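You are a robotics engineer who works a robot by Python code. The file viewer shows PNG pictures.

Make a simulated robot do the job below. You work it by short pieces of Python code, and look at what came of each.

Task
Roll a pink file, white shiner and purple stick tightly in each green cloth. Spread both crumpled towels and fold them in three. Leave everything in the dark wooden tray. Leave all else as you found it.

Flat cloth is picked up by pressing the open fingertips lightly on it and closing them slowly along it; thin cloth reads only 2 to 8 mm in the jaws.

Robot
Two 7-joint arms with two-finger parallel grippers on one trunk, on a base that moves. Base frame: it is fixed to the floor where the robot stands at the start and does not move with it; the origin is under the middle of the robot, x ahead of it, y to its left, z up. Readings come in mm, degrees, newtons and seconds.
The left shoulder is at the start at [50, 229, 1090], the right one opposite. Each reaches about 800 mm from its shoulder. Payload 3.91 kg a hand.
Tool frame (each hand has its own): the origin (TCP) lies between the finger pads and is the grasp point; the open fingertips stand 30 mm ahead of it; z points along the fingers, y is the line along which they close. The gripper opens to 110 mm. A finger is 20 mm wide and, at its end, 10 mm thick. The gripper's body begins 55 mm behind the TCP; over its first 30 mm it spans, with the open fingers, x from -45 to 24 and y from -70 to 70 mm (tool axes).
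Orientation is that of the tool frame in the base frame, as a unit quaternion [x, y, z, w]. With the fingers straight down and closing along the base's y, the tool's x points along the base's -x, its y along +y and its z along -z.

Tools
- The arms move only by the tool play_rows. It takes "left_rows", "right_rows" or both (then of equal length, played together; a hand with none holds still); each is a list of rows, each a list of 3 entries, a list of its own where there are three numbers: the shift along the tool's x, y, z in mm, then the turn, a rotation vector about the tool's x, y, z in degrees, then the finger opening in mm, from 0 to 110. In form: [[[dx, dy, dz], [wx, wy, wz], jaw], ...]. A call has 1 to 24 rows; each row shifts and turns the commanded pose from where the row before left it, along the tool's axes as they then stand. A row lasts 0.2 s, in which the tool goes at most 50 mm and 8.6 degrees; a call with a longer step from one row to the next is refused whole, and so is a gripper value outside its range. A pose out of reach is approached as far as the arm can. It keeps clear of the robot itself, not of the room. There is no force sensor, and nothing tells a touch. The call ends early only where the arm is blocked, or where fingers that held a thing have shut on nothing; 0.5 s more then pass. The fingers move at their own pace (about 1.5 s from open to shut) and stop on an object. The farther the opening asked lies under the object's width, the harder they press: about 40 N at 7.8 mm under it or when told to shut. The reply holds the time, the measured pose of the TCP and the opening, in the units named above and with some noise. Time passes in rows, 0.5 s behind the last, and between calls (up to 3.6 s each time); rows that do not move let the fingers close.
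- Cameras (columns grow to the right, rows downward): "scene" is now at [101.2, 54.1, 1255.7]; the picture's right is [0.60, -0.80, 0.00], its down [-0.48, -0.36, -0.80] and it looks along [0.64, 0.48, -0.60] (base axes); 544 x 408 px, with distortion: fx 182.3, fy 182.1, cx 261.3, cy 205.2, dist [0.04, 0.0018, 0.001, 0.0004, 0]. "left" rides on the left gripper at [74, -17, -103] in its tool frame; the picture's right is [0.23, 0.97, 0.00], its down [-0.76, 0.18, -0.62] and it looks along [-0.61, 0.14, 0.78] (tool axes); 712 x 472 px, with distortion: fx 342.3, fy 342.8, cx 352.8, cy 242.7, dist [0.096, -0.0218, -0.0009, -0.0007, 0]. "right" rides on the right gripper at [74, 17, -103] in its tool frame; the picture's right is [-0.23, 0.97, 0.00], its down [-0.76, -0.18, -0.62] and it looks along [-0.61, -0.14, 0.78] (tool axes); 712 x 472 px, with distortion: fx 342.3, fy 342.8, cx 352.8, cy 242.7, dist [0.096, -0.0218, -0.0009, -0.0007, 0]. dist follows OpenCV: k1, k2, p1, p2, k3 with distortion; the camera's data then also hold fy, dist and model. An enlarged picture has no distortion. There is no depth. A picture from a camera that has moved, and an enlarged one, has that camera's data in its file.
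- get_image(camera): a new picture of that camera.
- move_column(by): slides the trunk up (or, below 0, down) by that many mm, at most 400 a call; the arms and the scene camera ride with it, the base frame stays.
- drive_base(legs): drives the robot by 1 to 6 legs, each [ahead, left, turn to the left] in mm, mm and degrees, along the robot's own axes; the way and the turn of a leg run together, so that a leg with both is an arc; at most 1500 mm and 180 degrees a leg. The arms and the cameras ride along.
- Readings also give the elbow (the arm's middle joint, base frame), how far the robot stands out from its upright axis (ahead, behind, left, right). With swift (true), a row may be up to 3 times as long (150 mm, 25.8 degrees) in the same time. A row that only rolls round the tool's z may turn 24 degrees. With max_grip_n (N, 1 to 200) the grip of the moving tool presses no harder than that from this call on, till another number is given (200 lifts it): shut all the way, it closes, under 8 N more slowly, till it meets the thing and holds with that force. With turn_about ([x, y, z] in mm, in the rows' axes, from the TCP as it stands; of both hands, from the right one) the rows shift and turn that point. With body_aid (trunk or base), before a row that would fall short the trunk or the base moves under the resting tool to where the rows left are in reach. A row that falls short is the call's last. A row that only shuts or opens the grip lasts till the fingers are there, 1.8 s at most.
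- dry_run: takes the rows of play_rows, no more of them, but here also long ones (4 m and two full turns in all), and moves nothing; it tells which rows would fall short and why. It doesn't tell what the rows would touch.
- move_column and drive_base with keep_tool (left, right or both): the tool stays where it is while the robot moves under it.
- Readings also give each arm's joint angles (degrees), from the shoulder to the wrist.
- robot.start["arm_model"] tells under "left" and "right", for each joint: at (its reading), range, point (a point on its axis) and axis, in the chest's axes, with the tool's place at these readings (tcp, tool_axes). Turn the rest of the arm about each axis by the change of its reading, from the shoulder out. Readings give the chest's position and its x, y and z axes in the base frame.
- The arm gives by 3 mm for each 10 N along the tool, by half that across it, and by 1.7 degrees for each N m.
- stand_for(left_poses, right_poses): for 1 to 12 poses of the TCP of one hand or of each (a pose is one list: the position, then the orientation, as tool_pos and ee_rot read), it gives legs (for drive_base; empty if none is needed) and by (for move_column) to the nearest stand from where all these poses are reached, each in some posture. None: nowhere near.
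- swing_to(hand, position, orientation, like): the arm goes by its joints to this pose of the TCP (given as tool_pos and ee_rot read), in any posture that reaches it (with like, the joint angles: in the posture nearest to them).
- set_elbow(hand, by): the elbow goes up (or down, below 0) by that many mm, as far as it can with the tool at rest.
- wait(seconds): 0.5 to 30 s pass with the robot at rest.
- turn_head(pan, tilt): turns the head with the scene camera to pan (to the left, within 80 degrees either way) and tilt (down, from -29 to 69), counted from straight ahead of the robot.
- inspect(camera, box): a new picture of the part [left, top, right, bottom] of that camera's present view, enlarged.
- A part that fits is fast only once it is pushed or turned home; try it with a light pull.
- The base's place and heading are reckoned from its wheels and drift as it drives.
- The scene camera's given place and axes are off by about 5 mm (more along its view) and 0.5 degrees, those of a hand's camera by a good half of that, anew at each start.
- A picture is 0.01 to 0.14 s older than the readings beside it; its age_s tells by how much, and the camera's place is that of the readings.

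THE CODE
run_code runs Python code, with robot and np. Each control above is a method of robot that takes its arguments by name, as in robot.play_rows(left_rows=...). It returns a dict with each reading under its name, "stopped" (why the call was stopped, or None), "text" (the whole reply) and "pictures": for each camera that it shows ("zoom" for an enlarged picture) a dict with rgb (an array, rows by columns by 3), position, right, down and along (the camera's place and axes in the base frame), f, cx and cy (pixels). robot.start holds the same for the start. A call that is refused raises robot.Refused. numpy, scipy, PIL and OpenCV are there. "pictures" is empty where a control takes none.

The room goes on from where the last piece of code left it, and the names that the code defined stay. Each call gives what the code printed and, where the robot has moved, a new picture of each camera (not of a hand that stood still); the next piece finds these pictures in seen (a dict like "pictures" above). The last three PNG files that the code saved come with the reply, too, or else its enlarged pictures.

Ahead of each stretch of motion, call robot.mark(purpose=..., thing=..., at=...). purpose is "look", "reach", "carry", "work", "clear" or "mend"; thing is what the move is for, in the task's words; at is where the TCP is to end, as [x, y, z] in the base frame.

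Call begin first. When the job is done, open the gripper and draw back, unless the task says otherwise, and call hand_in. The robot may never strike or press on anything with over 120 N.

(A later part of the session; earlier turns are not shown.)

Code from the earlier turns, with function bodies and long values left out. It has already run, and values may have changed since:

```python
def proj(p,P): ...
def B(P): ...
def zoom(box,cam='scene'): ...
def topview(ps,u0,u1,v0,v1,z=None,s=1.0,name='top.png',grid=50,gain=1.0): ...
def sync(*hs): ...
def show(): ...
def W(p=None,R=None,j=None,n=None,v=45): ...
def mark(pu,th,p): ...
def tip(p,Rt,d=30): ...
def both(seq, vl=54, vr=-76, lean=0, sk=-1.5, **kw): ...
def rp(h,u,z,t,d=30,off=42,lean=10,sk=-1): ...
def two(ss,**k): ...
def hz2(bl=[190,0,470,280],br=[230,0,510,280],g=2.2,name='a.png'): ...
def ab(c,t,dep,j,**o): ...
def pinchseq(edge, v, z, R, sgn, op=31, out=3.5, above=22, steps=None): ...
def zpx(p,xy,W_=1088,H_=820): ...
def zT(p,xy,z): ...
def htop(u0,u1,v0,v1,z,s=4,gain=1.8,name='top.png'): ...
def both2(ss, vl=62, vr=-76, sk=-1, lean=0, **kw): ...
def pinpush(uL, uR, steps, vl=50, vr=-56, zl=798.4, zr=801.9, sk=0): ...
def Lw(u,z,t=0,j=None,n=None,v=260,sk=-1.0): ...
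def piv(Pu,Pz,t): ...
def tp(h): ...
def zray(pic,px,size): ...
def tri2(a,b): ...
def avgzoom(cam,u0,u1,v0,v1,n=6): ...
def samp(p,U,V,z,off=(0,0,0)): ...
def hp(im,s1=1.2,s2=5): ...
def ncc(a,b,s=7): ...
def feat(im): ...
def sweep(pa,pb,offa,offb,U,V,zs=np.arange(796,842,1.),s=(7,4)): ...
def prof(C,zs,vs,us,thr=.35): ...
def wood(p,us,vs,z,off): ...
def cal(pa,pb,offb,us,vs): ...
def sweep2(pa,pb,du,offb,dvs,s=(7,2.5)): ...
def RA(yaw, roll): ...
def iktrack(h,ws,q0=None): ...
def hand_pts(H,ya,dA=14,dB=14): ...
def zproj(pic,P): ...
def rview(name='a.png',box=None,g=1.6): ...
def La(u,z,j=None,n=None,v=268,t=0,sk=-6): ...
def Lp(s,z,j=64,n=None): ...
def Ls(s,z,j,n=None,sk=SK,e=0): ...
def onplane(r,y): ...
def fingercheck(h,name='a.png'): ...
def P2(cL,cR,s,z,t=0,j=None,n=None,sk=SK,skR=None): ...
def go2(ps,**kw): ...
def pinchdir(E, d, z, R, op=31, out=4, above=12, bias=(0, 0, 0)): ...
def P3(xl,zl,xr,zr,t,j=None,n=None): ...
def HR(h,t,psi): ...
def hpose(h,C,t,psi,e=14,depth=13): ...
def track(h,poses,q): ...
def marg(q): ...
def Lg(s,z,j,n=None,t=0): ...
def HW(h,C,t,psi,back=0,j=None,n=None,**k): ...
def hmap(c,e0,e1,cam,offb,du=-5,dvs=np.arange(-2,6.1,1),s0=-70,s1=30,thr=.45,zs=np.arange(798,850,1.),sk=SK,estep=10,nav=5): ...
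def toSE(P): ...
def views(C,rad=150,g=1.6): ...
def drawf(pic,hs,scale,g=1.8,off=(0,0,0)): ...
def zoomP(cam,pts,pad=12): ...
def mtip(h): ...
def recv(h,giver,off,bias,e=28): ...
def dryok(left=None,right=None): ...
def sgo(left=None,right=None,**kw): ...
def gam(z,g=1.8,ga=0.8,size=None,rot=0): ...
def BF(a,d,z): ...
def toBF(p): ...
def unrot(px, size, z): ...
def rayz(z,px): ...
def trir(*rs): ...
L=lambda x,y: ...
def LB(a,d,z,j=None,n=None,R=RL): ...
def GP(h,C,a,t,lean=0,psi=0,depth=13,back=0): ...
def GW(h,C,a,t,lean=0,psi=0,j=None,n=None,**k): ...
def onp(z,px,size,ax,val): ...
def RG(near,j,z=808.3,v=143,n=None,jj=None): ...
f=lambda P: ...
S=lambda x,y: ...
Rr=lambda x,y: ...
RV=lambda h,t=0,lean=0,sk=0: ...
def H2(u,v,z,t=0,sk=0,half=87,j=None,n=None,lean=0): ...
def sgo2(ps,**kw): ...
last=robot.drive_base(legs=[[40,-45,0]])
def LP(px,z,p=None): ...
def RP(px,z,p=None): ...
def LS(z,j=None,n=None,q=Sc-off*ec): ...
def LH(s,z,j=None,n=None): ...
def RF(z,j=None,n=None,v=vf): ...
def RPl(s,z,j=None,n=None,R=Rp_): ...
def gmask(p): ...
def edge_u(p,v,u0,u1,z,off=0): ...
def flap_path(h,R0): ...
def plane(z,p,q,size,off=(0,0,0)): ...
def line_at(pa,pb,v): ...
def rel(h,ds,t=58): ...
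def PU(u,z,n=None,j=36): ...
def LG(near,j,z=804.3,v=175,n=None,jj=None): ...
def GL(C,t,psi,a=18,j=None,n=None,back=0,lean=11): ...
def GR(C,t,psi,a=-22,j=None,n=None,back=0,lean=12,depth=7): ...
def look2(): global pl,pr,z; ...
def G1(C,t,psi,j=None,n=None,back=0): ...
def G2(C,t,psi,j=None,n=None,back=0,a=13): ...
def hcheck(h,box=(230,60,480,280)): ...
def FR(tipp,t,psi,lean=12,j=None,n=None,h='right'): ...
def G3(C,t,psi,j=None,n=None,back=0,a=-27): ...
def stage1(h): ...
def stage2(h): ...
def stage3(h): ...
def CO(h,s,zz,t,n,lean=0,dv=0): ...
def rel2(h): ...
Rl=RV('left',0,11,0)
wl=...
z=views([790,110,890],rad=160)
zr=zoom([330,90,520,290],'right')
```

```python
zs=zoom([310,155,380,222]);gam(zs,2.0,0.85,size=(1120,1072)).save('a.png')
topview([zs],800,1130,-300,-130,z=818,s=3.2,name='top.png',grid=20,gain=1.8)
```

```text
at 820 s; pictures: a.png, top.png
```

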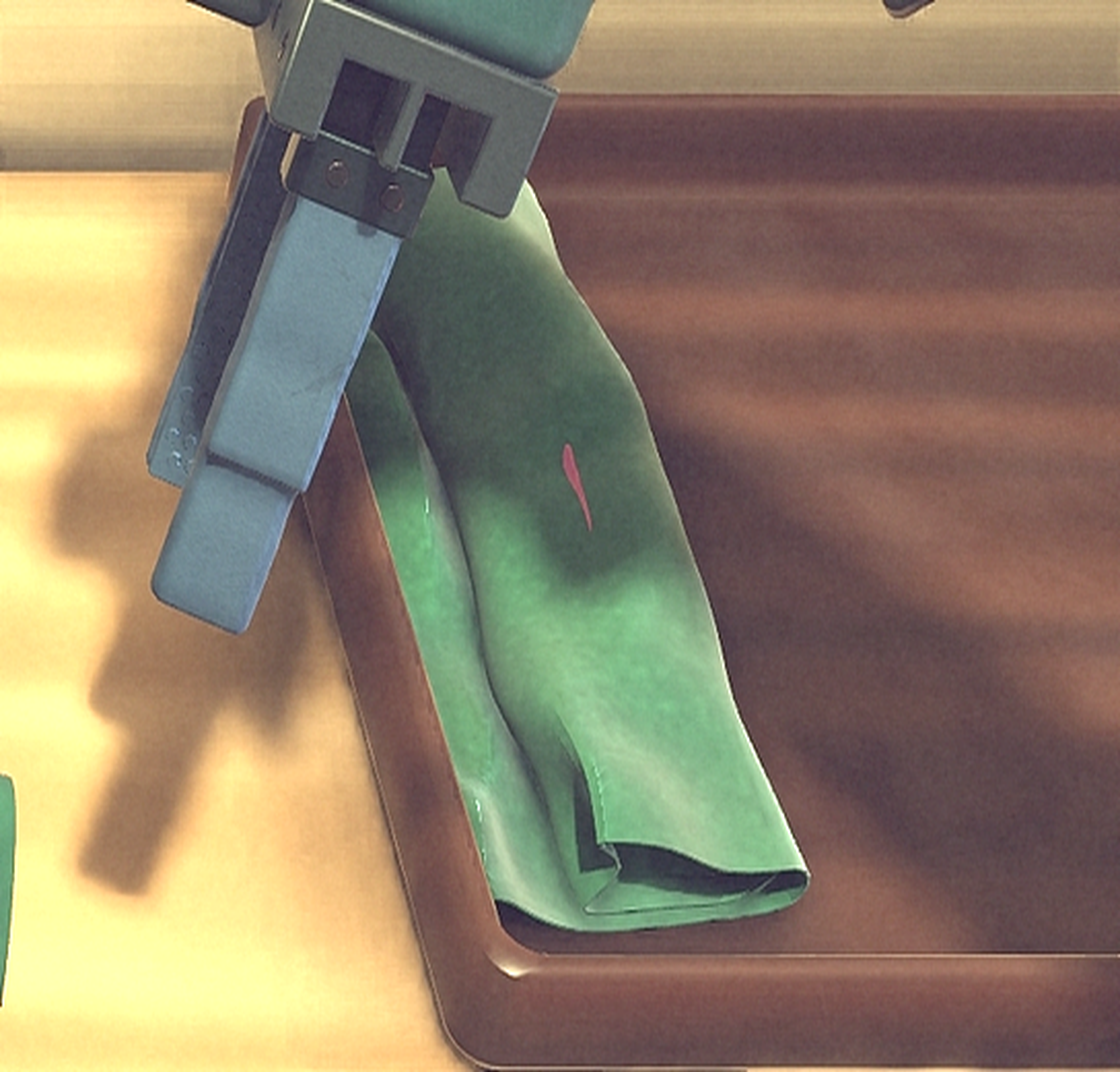

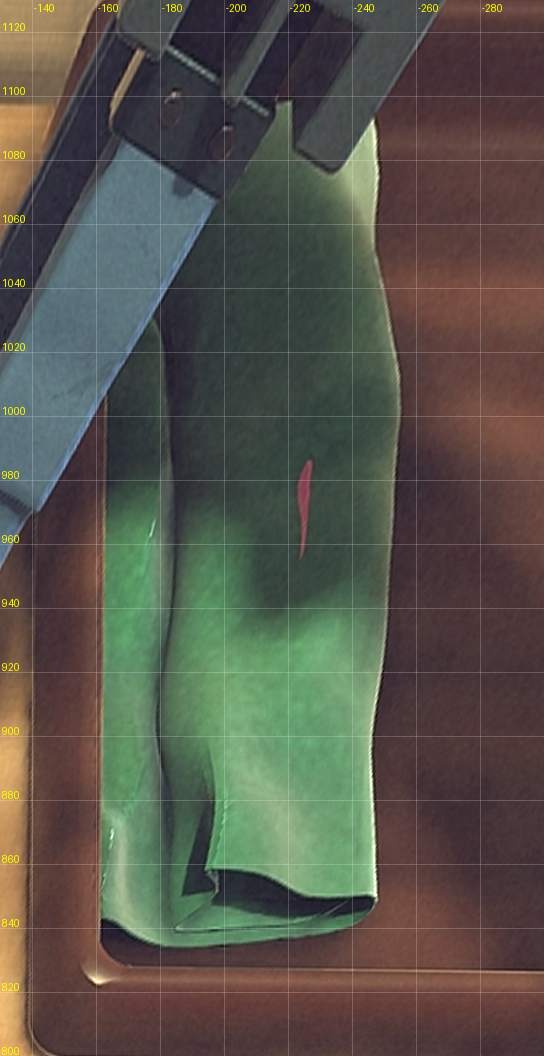

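```python
def G4(C,t,psi,j=None,n=None,back=0,a=-28): return GW('right',C,a,t,12,psi,j=j,n=n,depth=13,back=back)
C3=np.array([770,85,950.]);C3r=C3+[-5,6,4]
wl=[G2([780,98,935],32,-15,n=3),G2(C3,55,-25,n=3),W(n=1)]
wr=[G4(C3r+[0,-20,0],-38,-22,j=62,n=3,back=85),G4(C3r,-50,-25,j=62,n=4,back=48)]
print(dryok(wl+[W(n=3)],wr+[G4(C3r,-50,-25,j=62,n=3)]))
mark('work','green cloth',wl[1]['p'])
r=sgo(left=wl,right=wr)
zl,zs=hcheck('right');show()
drawf(zs,['left','right'],2).save('c.png')
```

```text
True
left [761.8 108.2 960.6] ypr [-124.     6.    55.3] gap 34.8 err [ 0.6  0.1 -1.8] q [ 71.  38. -86. 132.  25. -65. -17.] elb [ 638.  505. 1053.]
right [790.4  31.3 995.7] ypr [55.8  7.7 50.5] gap 61.6 err [-1.2 -1.5  0.8] q [  76.   26.  -69.   72.  125. -102.   -8.] elb [ 667. -247. 1072.]
t 822.0 stopped None chest [ 341.6  104.2 1136.2]
at 822 s; pictures: scene, right, left, a.png, b.png, c.png
```

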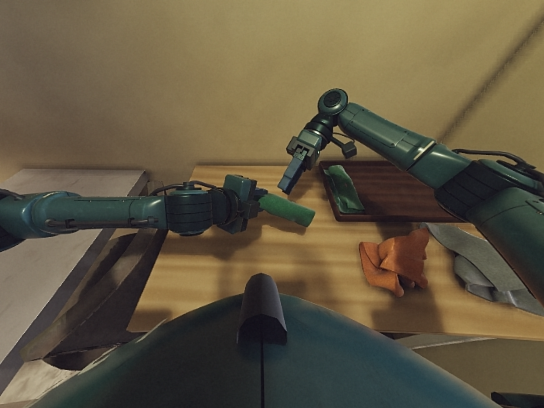

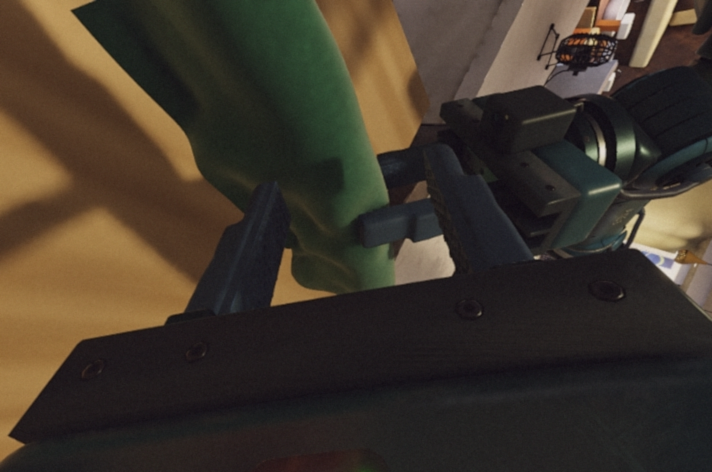

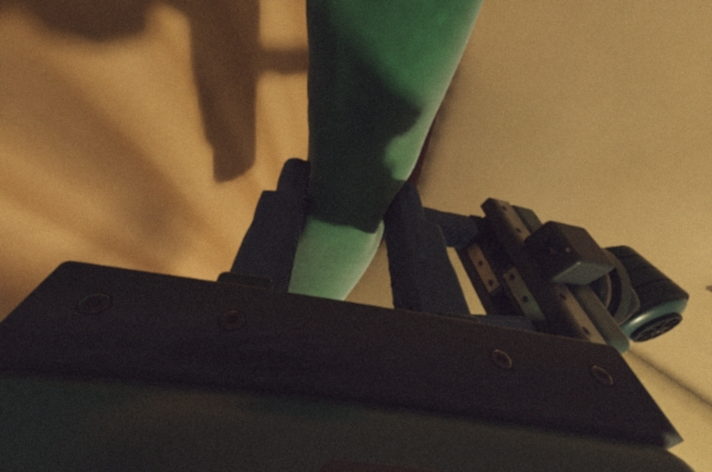

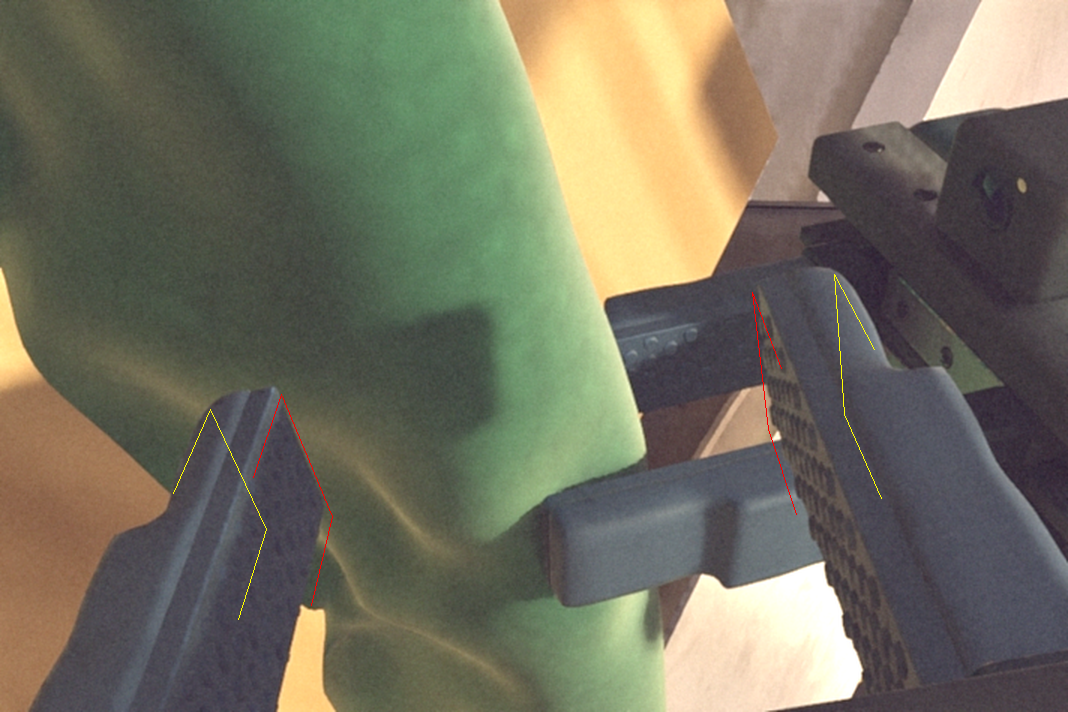

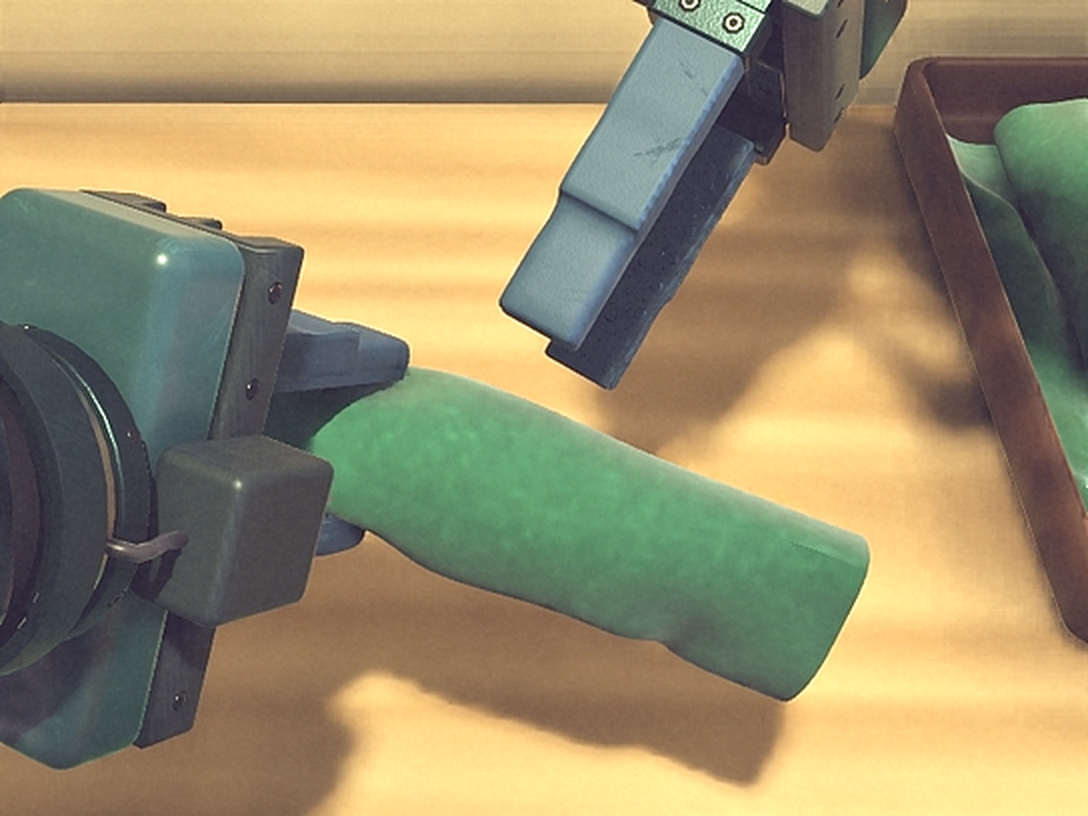

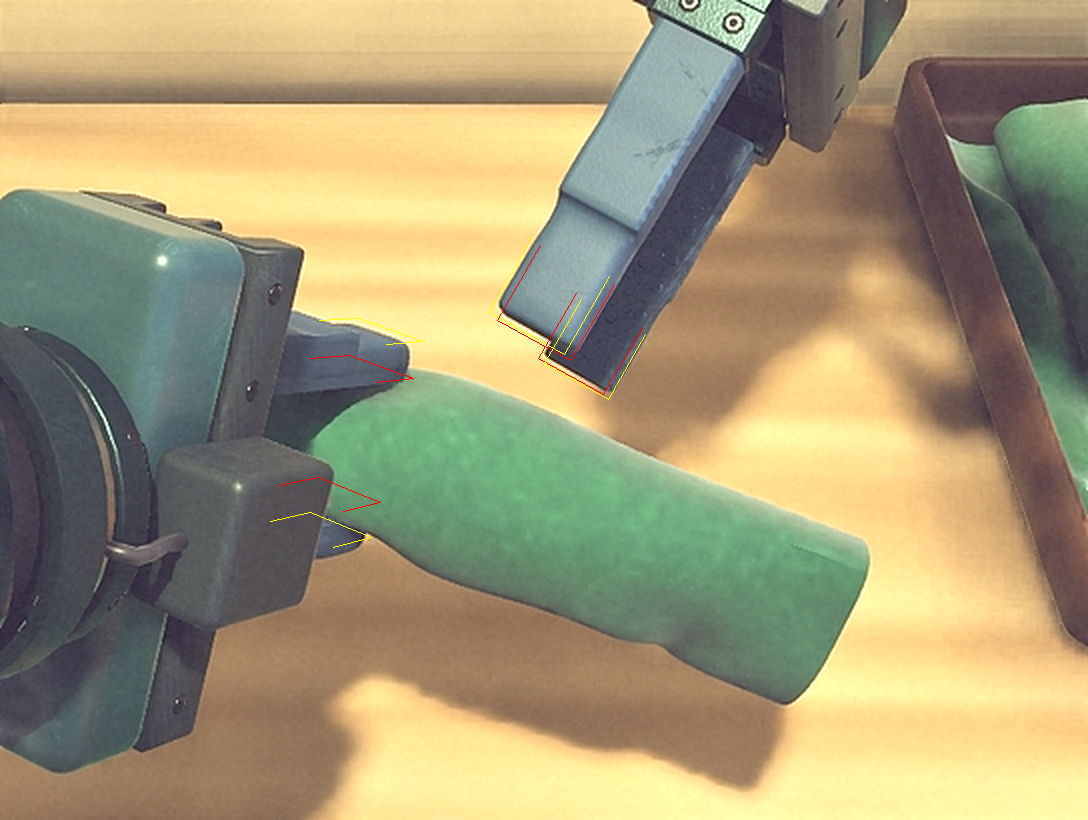

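```python
def G4(C,t,psi,j=None,n=None,back=0,a=-28): return GW('right',C,a,t,12,psi,j=j,n=n,depth=16,back=back)
mark('work','green cloth',G4(C3r,-50,-25)['p'])
r=sgo(right=[G4(C3r,-50,-25,j=58,n=2,back=22),G4(C3r,-50,-25,j=50,n=2,back=0),W(j=12,n=1),W(n=2)],max_grip_n=6)
zl,zs=hcheck('right');show()
```

```text
left [760.9 108.2 961.4] ypr [-124.     6.    55.1] gap 34.8 err [-0.3  0.2 -1. ] q [ 71.  38. -86. 132.  25. -65. -17.] elb [ 638.  505. 1054.]
right [760.7  56.2 963.2] ypr [55.5  7.9 50.2] gap 29.6 err [-0.7 -2.3  0.4] q [ 71.  27. -70.  80. 122. -95.  -5.] elb [ 660. -251. 1050.]
t 825.5 stopped None chest [ 341.6  104.1 1136.2]
at 826 s; pictures: scene, right, a.png, b.png
```

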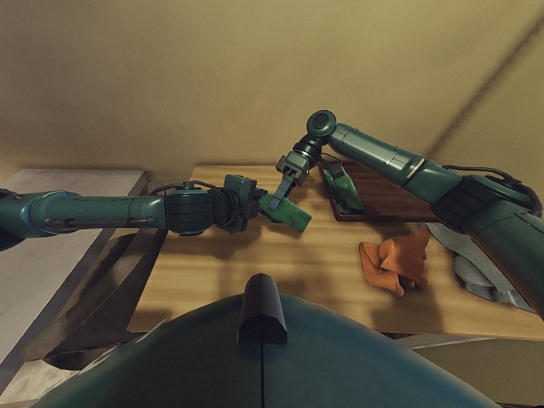

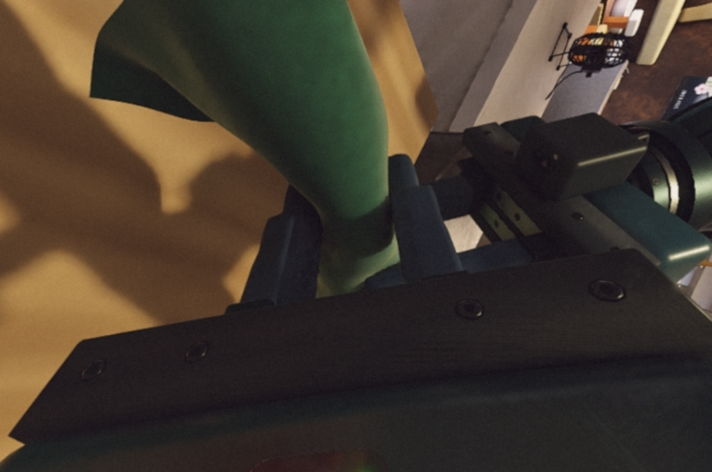

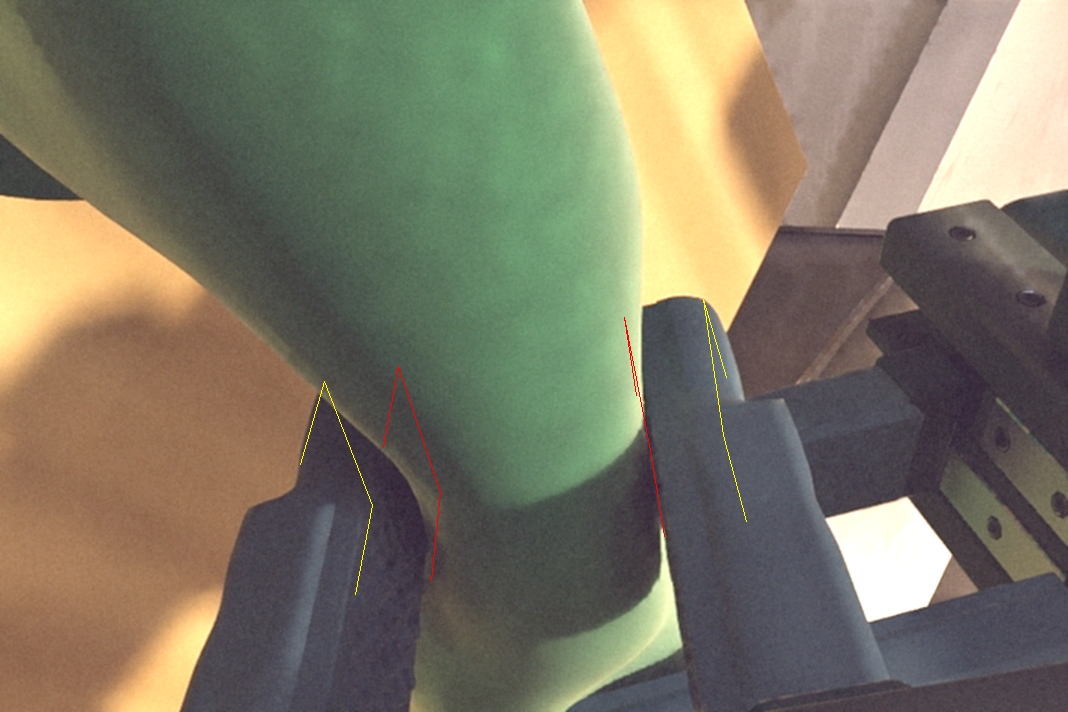

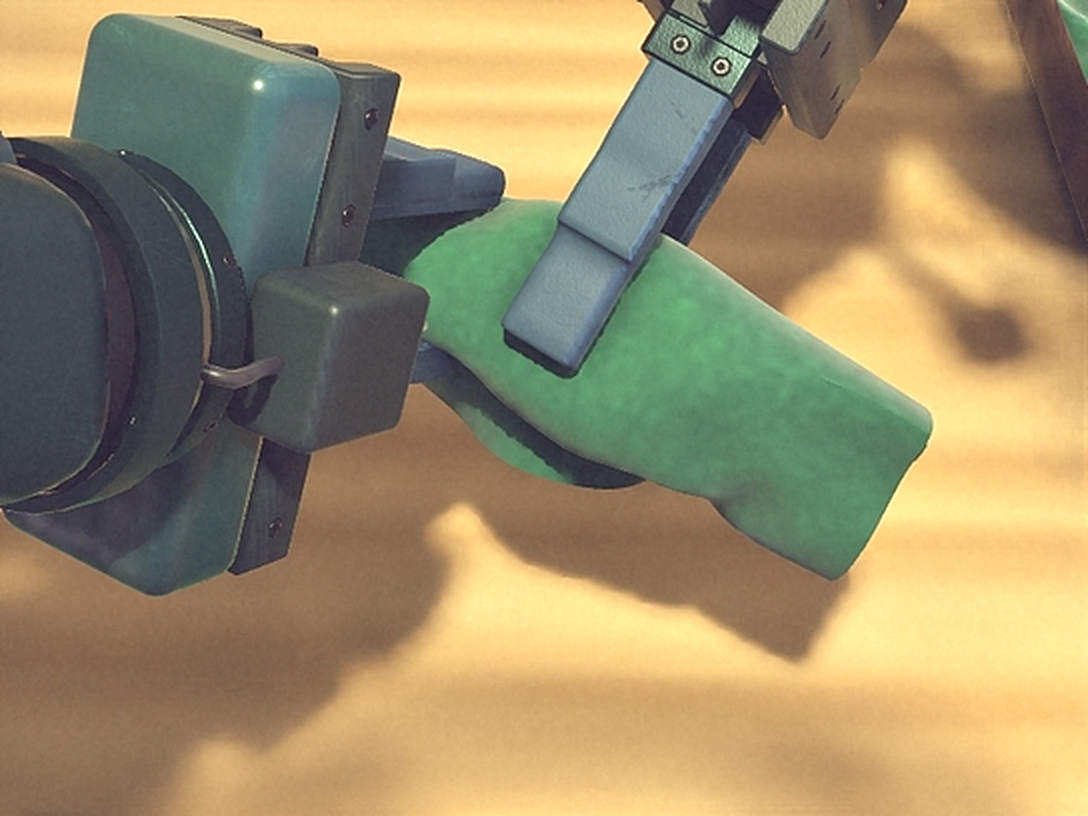

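```python
mark('clear','green cloth',G2(C3+[0,40,20],45,-20,back=70)['p'])
r=sgo(left=[G2(C3,55,-25,j=52,n=1),W(n=3),G2(C3,55,-25,j=52,n=2,back=30),G2(C3+[0,15,0],52,-25,j=52,n=2,back=65)])
print(last['right_finger_gap'])
wr=[G4([775,60,945],-25,-28,n=3),G4([790,10,925],0,-35,n=4)]
mark('carry','green cloth',wr[-1]['p'])
r=sgo(right=wr,left=[FR([740,215,985],35,-15,11,n=3,h='left'),FR([750,250,965],10,-5,11,n=4,h='left')])
show();z=views([790,10,910],rad=160)
```

```text
24.7
left [744.8 255.4 992.2] ypr [-96.9  10.9  10.2] gap 52.0 err [-0.6 -0.7 -1.8] q [ 86.  53. -78. 123.  89. -85. -26.] elb [ 598.  566. 1127.]
right [771.8 -17.3 939.7] ypr [55.3 12.3 -0.2] gap 25.0 err [-0.4 -2.   1. ] q [ 80.  42. -80. 114.  81. -84.  14.] elb [ 625. -323. 1097.]
t 830.3 stopped None chest [ 341.5  104.2 1135.8]
at 831 s; pictures: scene, right, left, b.png, a.png
```

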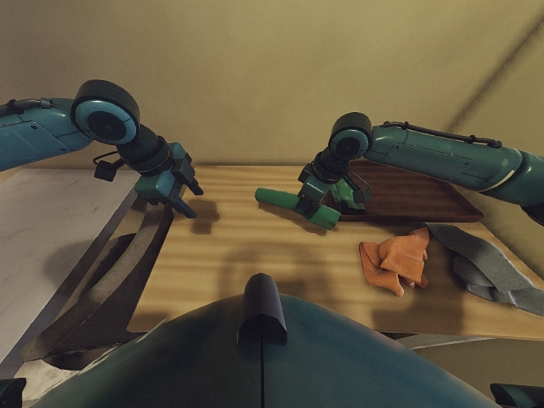

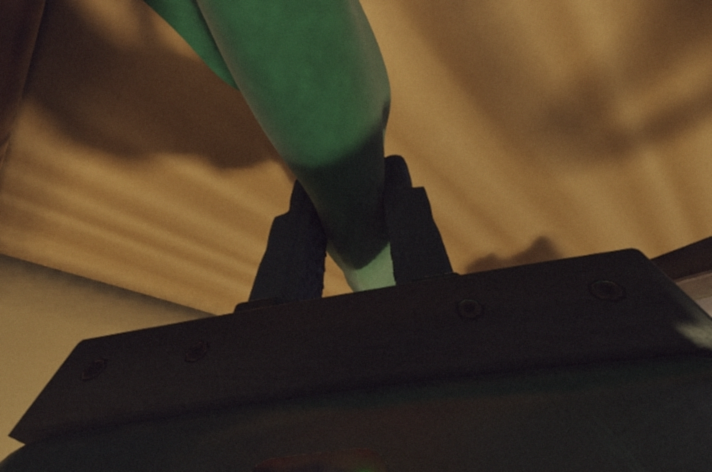

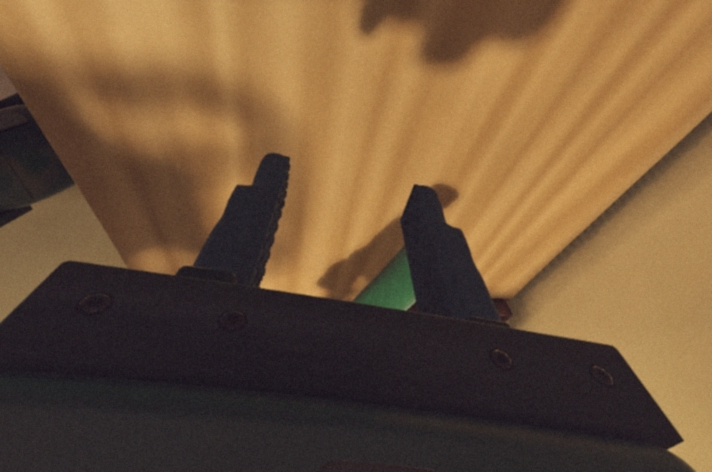

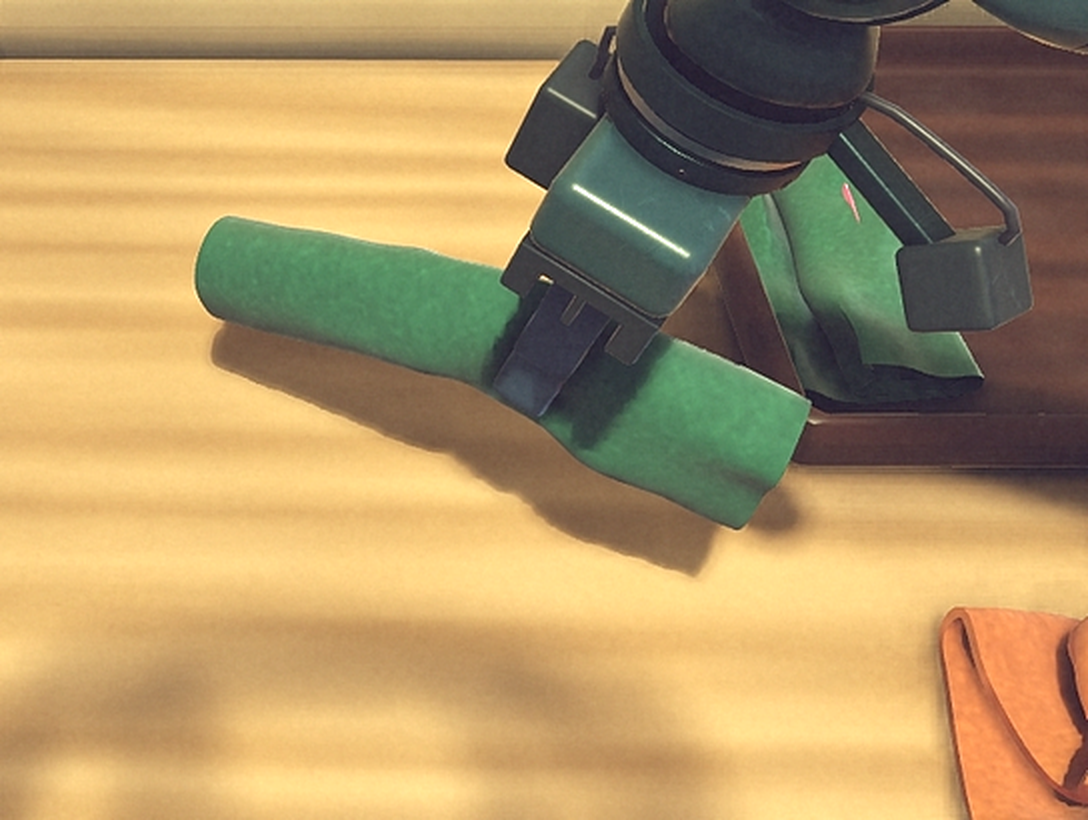

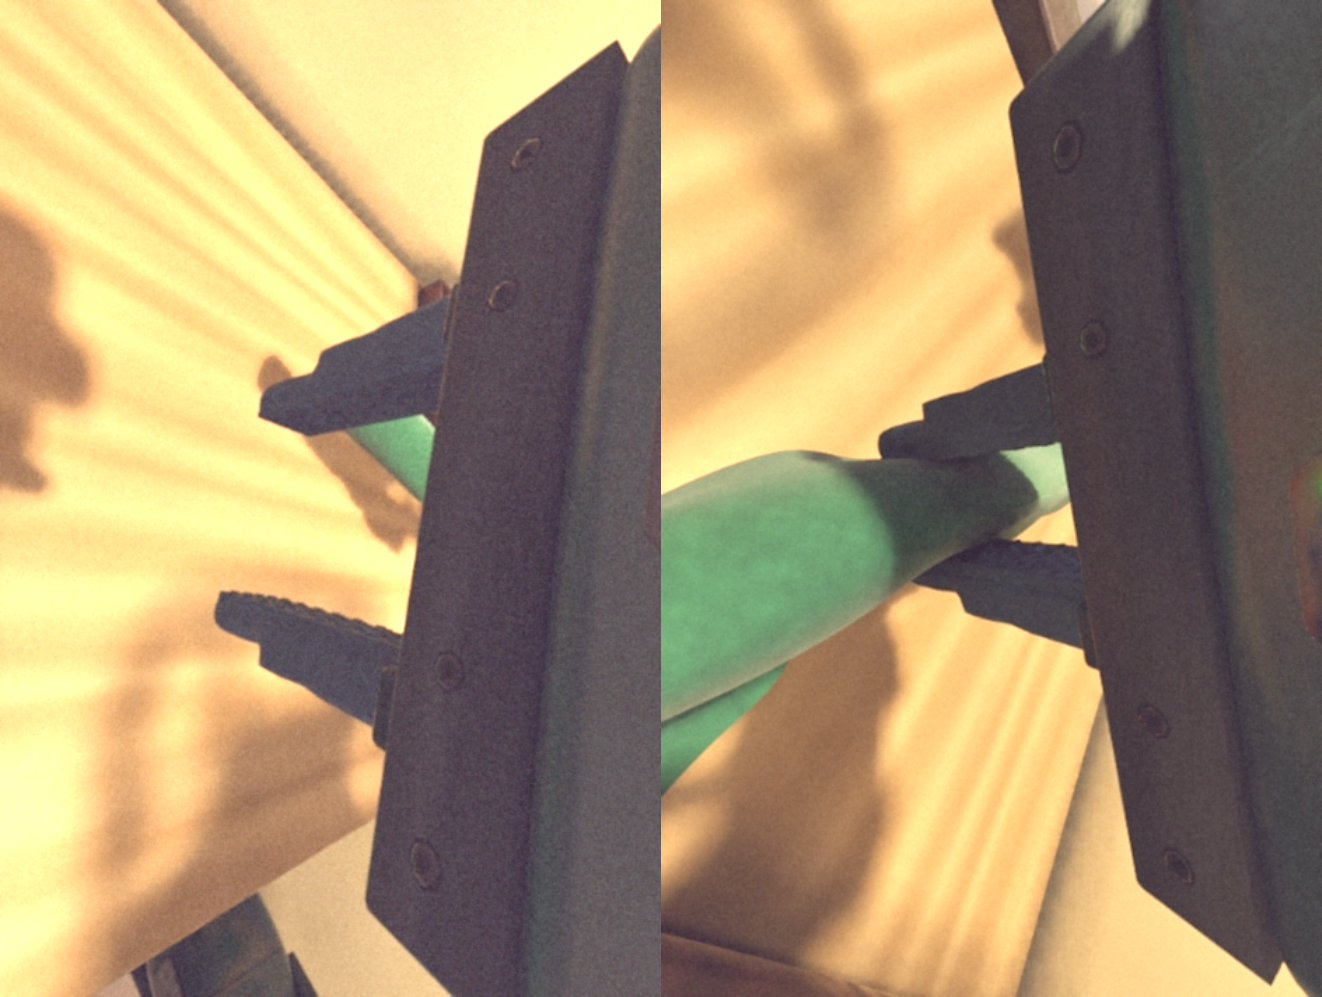

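```python
def onvp(pic,px,size,P0,psi,off=(0,0,0)):
    o,d=zray(pic,px,size);o=o+off;n=np.array([np.cos(np.radians(psi)),np.sin(np.radians(psi)),0]);s=((np.array(P0)-o)@n)/(d@n);P=o+s*d
    e=np.array([-n[1],n[0],0]);return round(float((P-P0)@e)),round(float(P[2]))
P0=mtip('right');print(P0)
for a,b in [((228,217),(222,320)),((400,247),(385,360)),((665,337),(620,480)),((810,402),(745,528))]:
    print(onvp(z,a,(1088,820),P0,-35),onvp(z,b,(1088,820),P0,-35))
```

```text
[775.6 -12.1 910.4]
(140, 916) (144, 852)
(62, 941) (62, 877)
(-40, 954) (-42, 874)
(-90, 953) (-89, 880)
at 831 s; pictures: none, as the robot has not moved
```

```python
wr=[G4([860,-130,930],0,-60,n=5),G4([945,-270,915],0,-85,n=5),G4([966,-305,880],0,-90,n=3)]
print(dryok(None,wr+[G4([966,-275,828],15,-90,n=3)]))
mark('carry','green cloth',wr[-1]['p'])
r=sgo(right=wr)
show()
zs=zoom([315,150,405,222]);gam(zs,2.0,0.85,size=(1200,960)).save('b.png')
pr=robot.get_image(camera='right')['pictures']['right'];gam(pr,2.2,0.8,size=(1068,708)).save('a.png')
```

```text
True
left [744.8 255.5 992.1] ypr [-96.9  10.9  10. ] gap 52.0 err [-0.6 -0.7 -1.9] q [ 86.  53. -78. 123.  89. -85. -26.] elb [ 598.  566. 1127.]
right [ 935.1 -306.6  894.3] ypr [ 0.1 11.9  0.1] gap 24.4 err [ 0.1 -1.6  0.6] q [ 78.  49. -78.  63.  79. -76.  12.] elb [ 598. -350. 1093.]
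t 838.0 stopped None chest [ 341.6  104.2 1135.6]
at 839 s; pictures: scene, right, b.png, a.png
```

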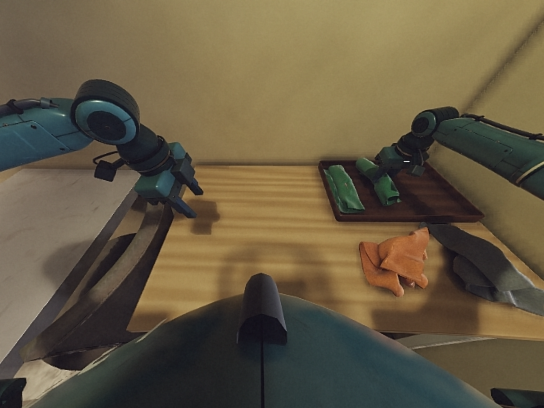

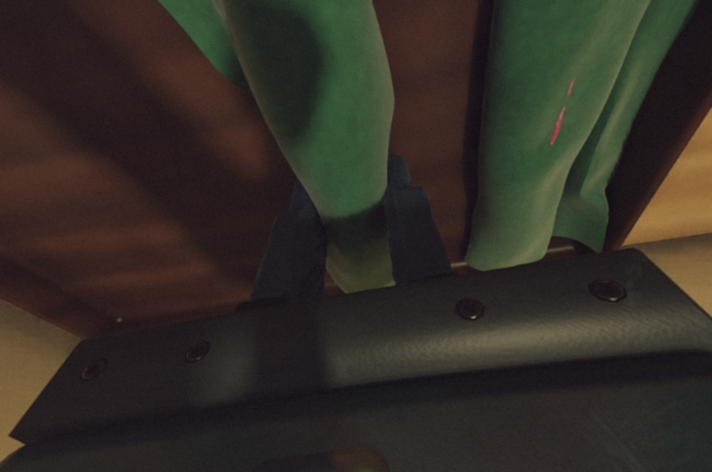

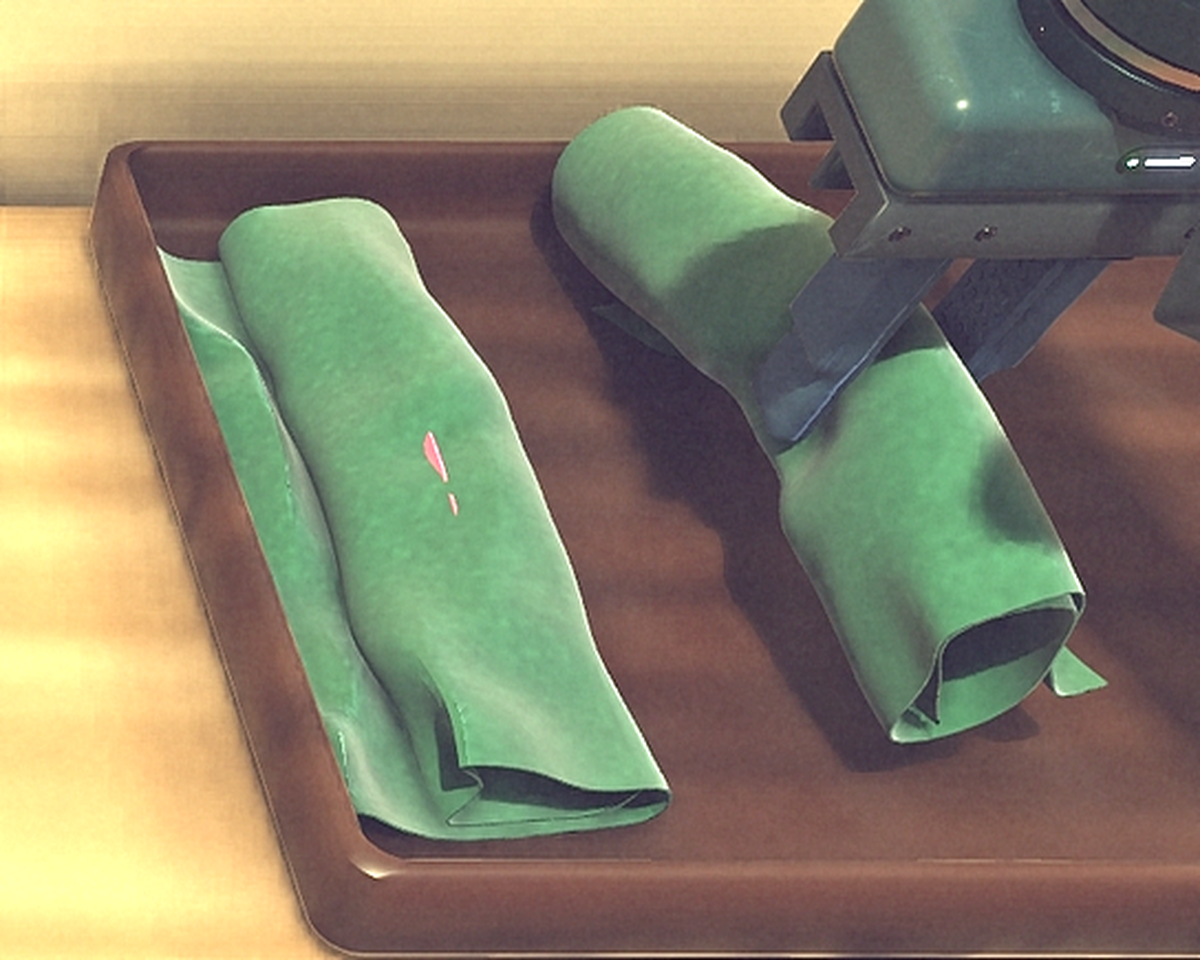

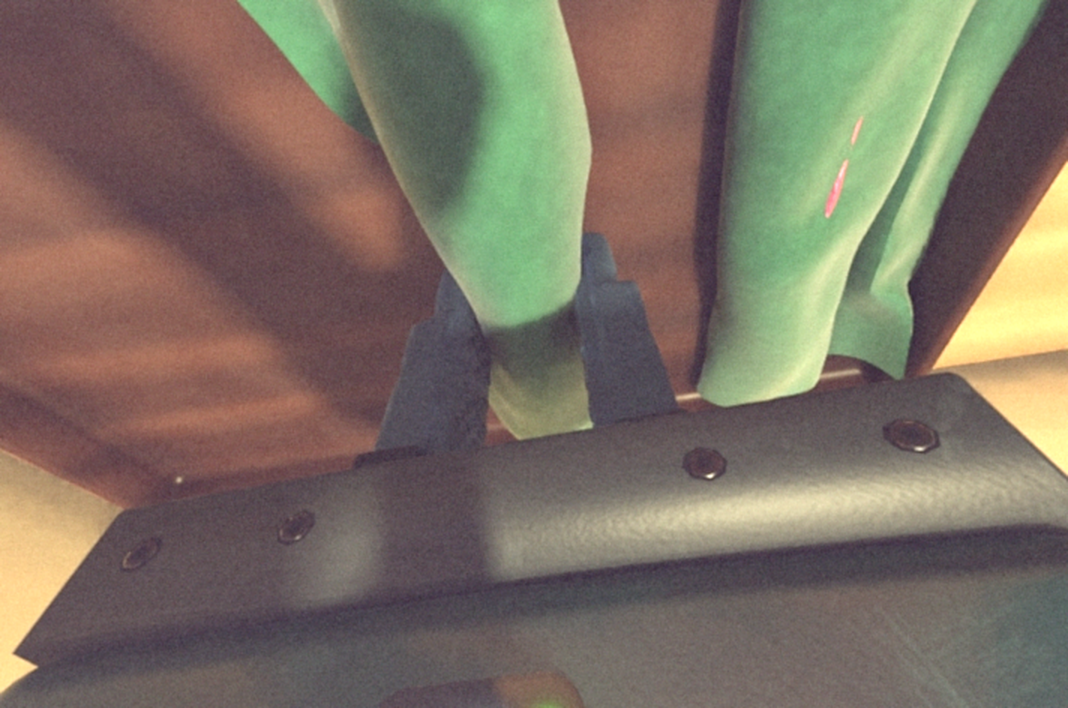

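```python
wr=[G4([966,-270,872],-25,-90,n=4),G4([966,-268,852],-28,-90,n=2),G4([966,-282,842],-22,-90,n=2),G4([966,-298,835],-10,-90,n=2)]
mark('carry','green cloth',G4([966,-300,829],5,-90)['p'])
r=sgo(right=wr)
show()
zs=zoom([315,150,405,222]);gam(zs,2.0,0.85,size=(1200,960)).save('b.png')
pr=robot.get_image(camera='right')['pictures']['right'];gam(pr,2.2,0.8,size=(1068,708)).save('a.png')
```

```text
left [744.5 255.7 992.1] ypr [-96.9  10.9  10. ] gap 52.0 err [-0.9 -0.4 -1.9] q [ 86.  53. -78. 123.  89. -85. -26.] elb [ 598.  566. 1127.]
right [ 936.1 -301.7  852.4] ypr [-2.1 12.4 10.7] gap 24.7 err [ 1.1 -1.3  3.9] q [ 71.  48. -75.  56.  88. -70.   4.] elb [ 596. -346. 1070.]
t 841.3 stopped None chest [ 341.   104.5 1136.7]
at 842 s; pictures: scene, right, b.png, a.png
```

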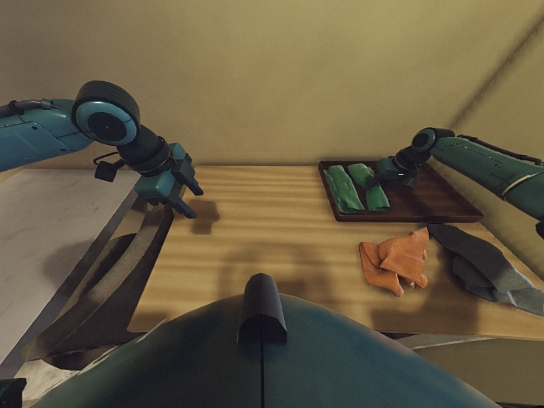

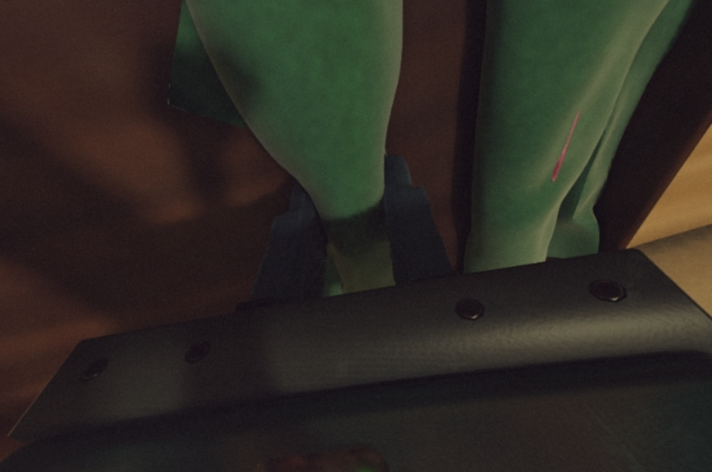

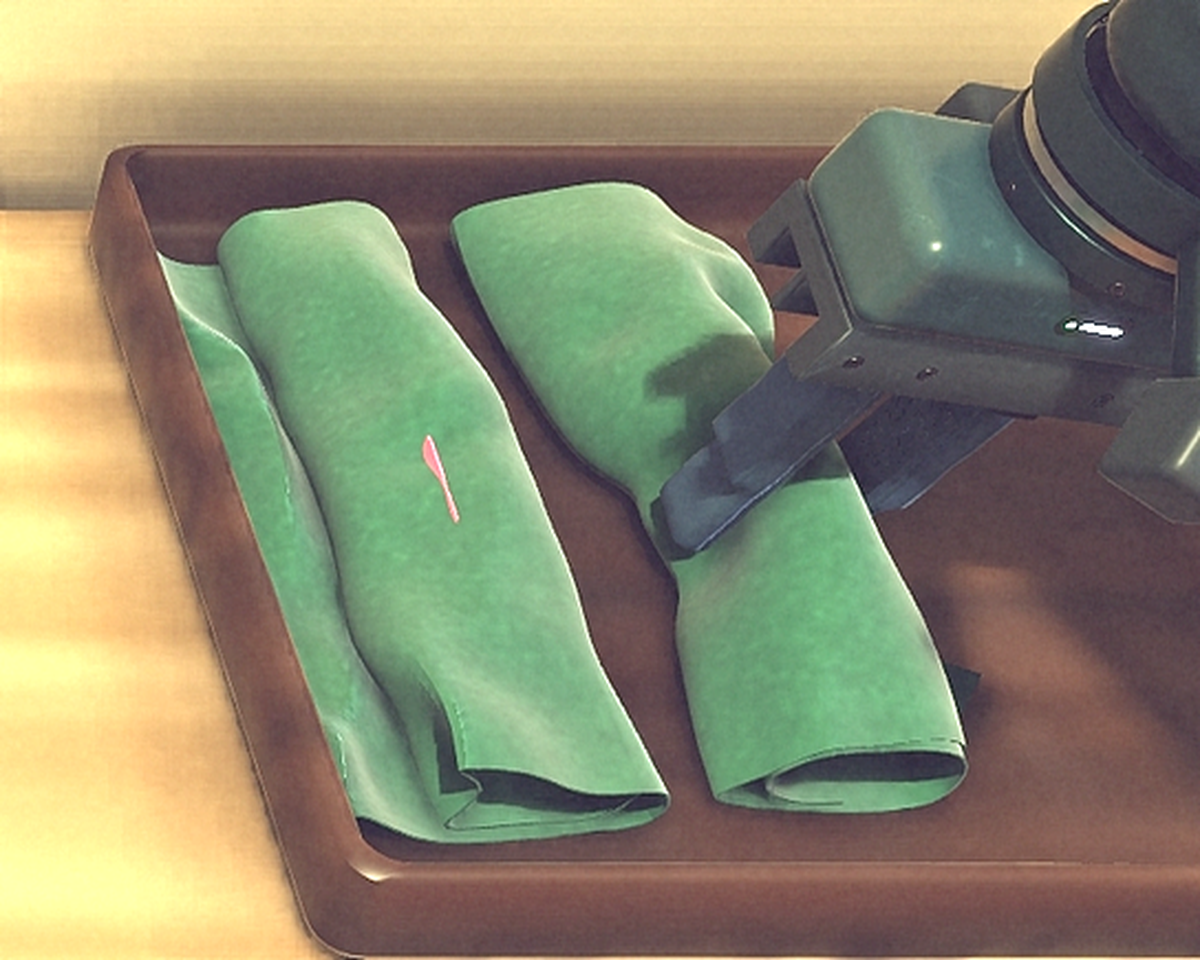

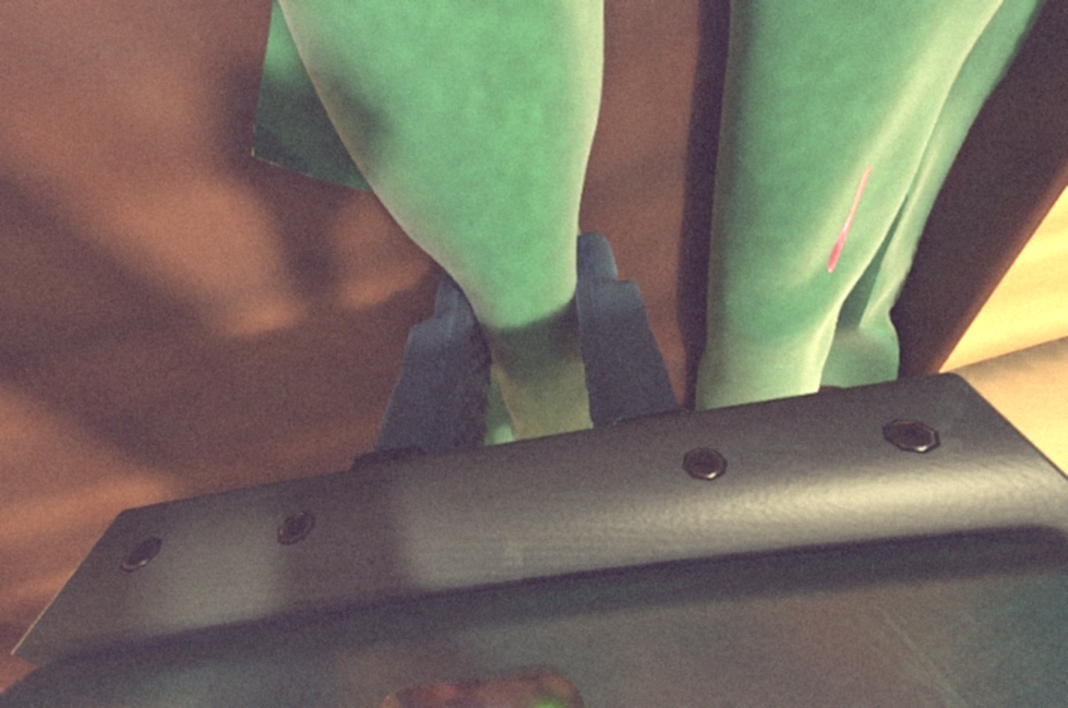

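```python
mark('mend','green cloth',G4([966,-262,905],-30,-90)['p'])
r=sgo(right=[G4([966,-298,860],-10,-90,n=2),G4([966,-262,908],-30,-90,n=4)])
last=robot.drive_base(legs=[[0,-104,0]],keep_tool='right');print(last['text'][:200]);sync()
r=sgo(right=[G4([966,-255,900],-47,-90,n=3)])
show()
def traylook(c=(960,-290,840),w=48,g=2.0):
    global zs,pr
    ps=robot.get_image(camera='scene')['pictures']['scene'];q=proj(ps,[B(c)])[0]
    zs=zoom([q[0]-w,q[1]-w*.8,q[0]+w,q[1]+w*.8]);gam(zs,g,0.85,size=(1200,960)).save('b.png')
    pr=robot.get_image(camera='right')['pictures']['right'];gam(pr,2.2,0.8,size=(1068,708)).save('a.png')
traylook((950,-270,870))
```

```text
t: 846.5
left_tool_pos: [521.6, 552.1, 993.1]
left_ee_rot: [0.504, 0.854, 0.026, 0.126]
left_finger_gap: 52.0
left_joint angles: [86.3, 53.3, -77.5, 123.0, 89.1, -85.0, -25.7]
left_elbow: [222.9, 724.
left [743.8 154.1 992.9] ypr [-97.1  10.9  10.1] gap 52.0 err [-0.1  1.1 -0.2] q [ 86.  53. -78. 123.  89. -85. -26.] elb [ 597.  466. 1127.]
right [ 934.9 -264.2  909.6] ypr [-8.8  8.3 47.7] gap 24.4 err [-0.2  0.8  0.3] q [ 64.  45. -60.  61. 114. -71.   8.] elb [ 597. -436. 1042.]
t 847.7 stopped None chest [ 340.3    3.3 1136. ]
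at 849 s; pictures: scene, right, left, b.png, a.png
```

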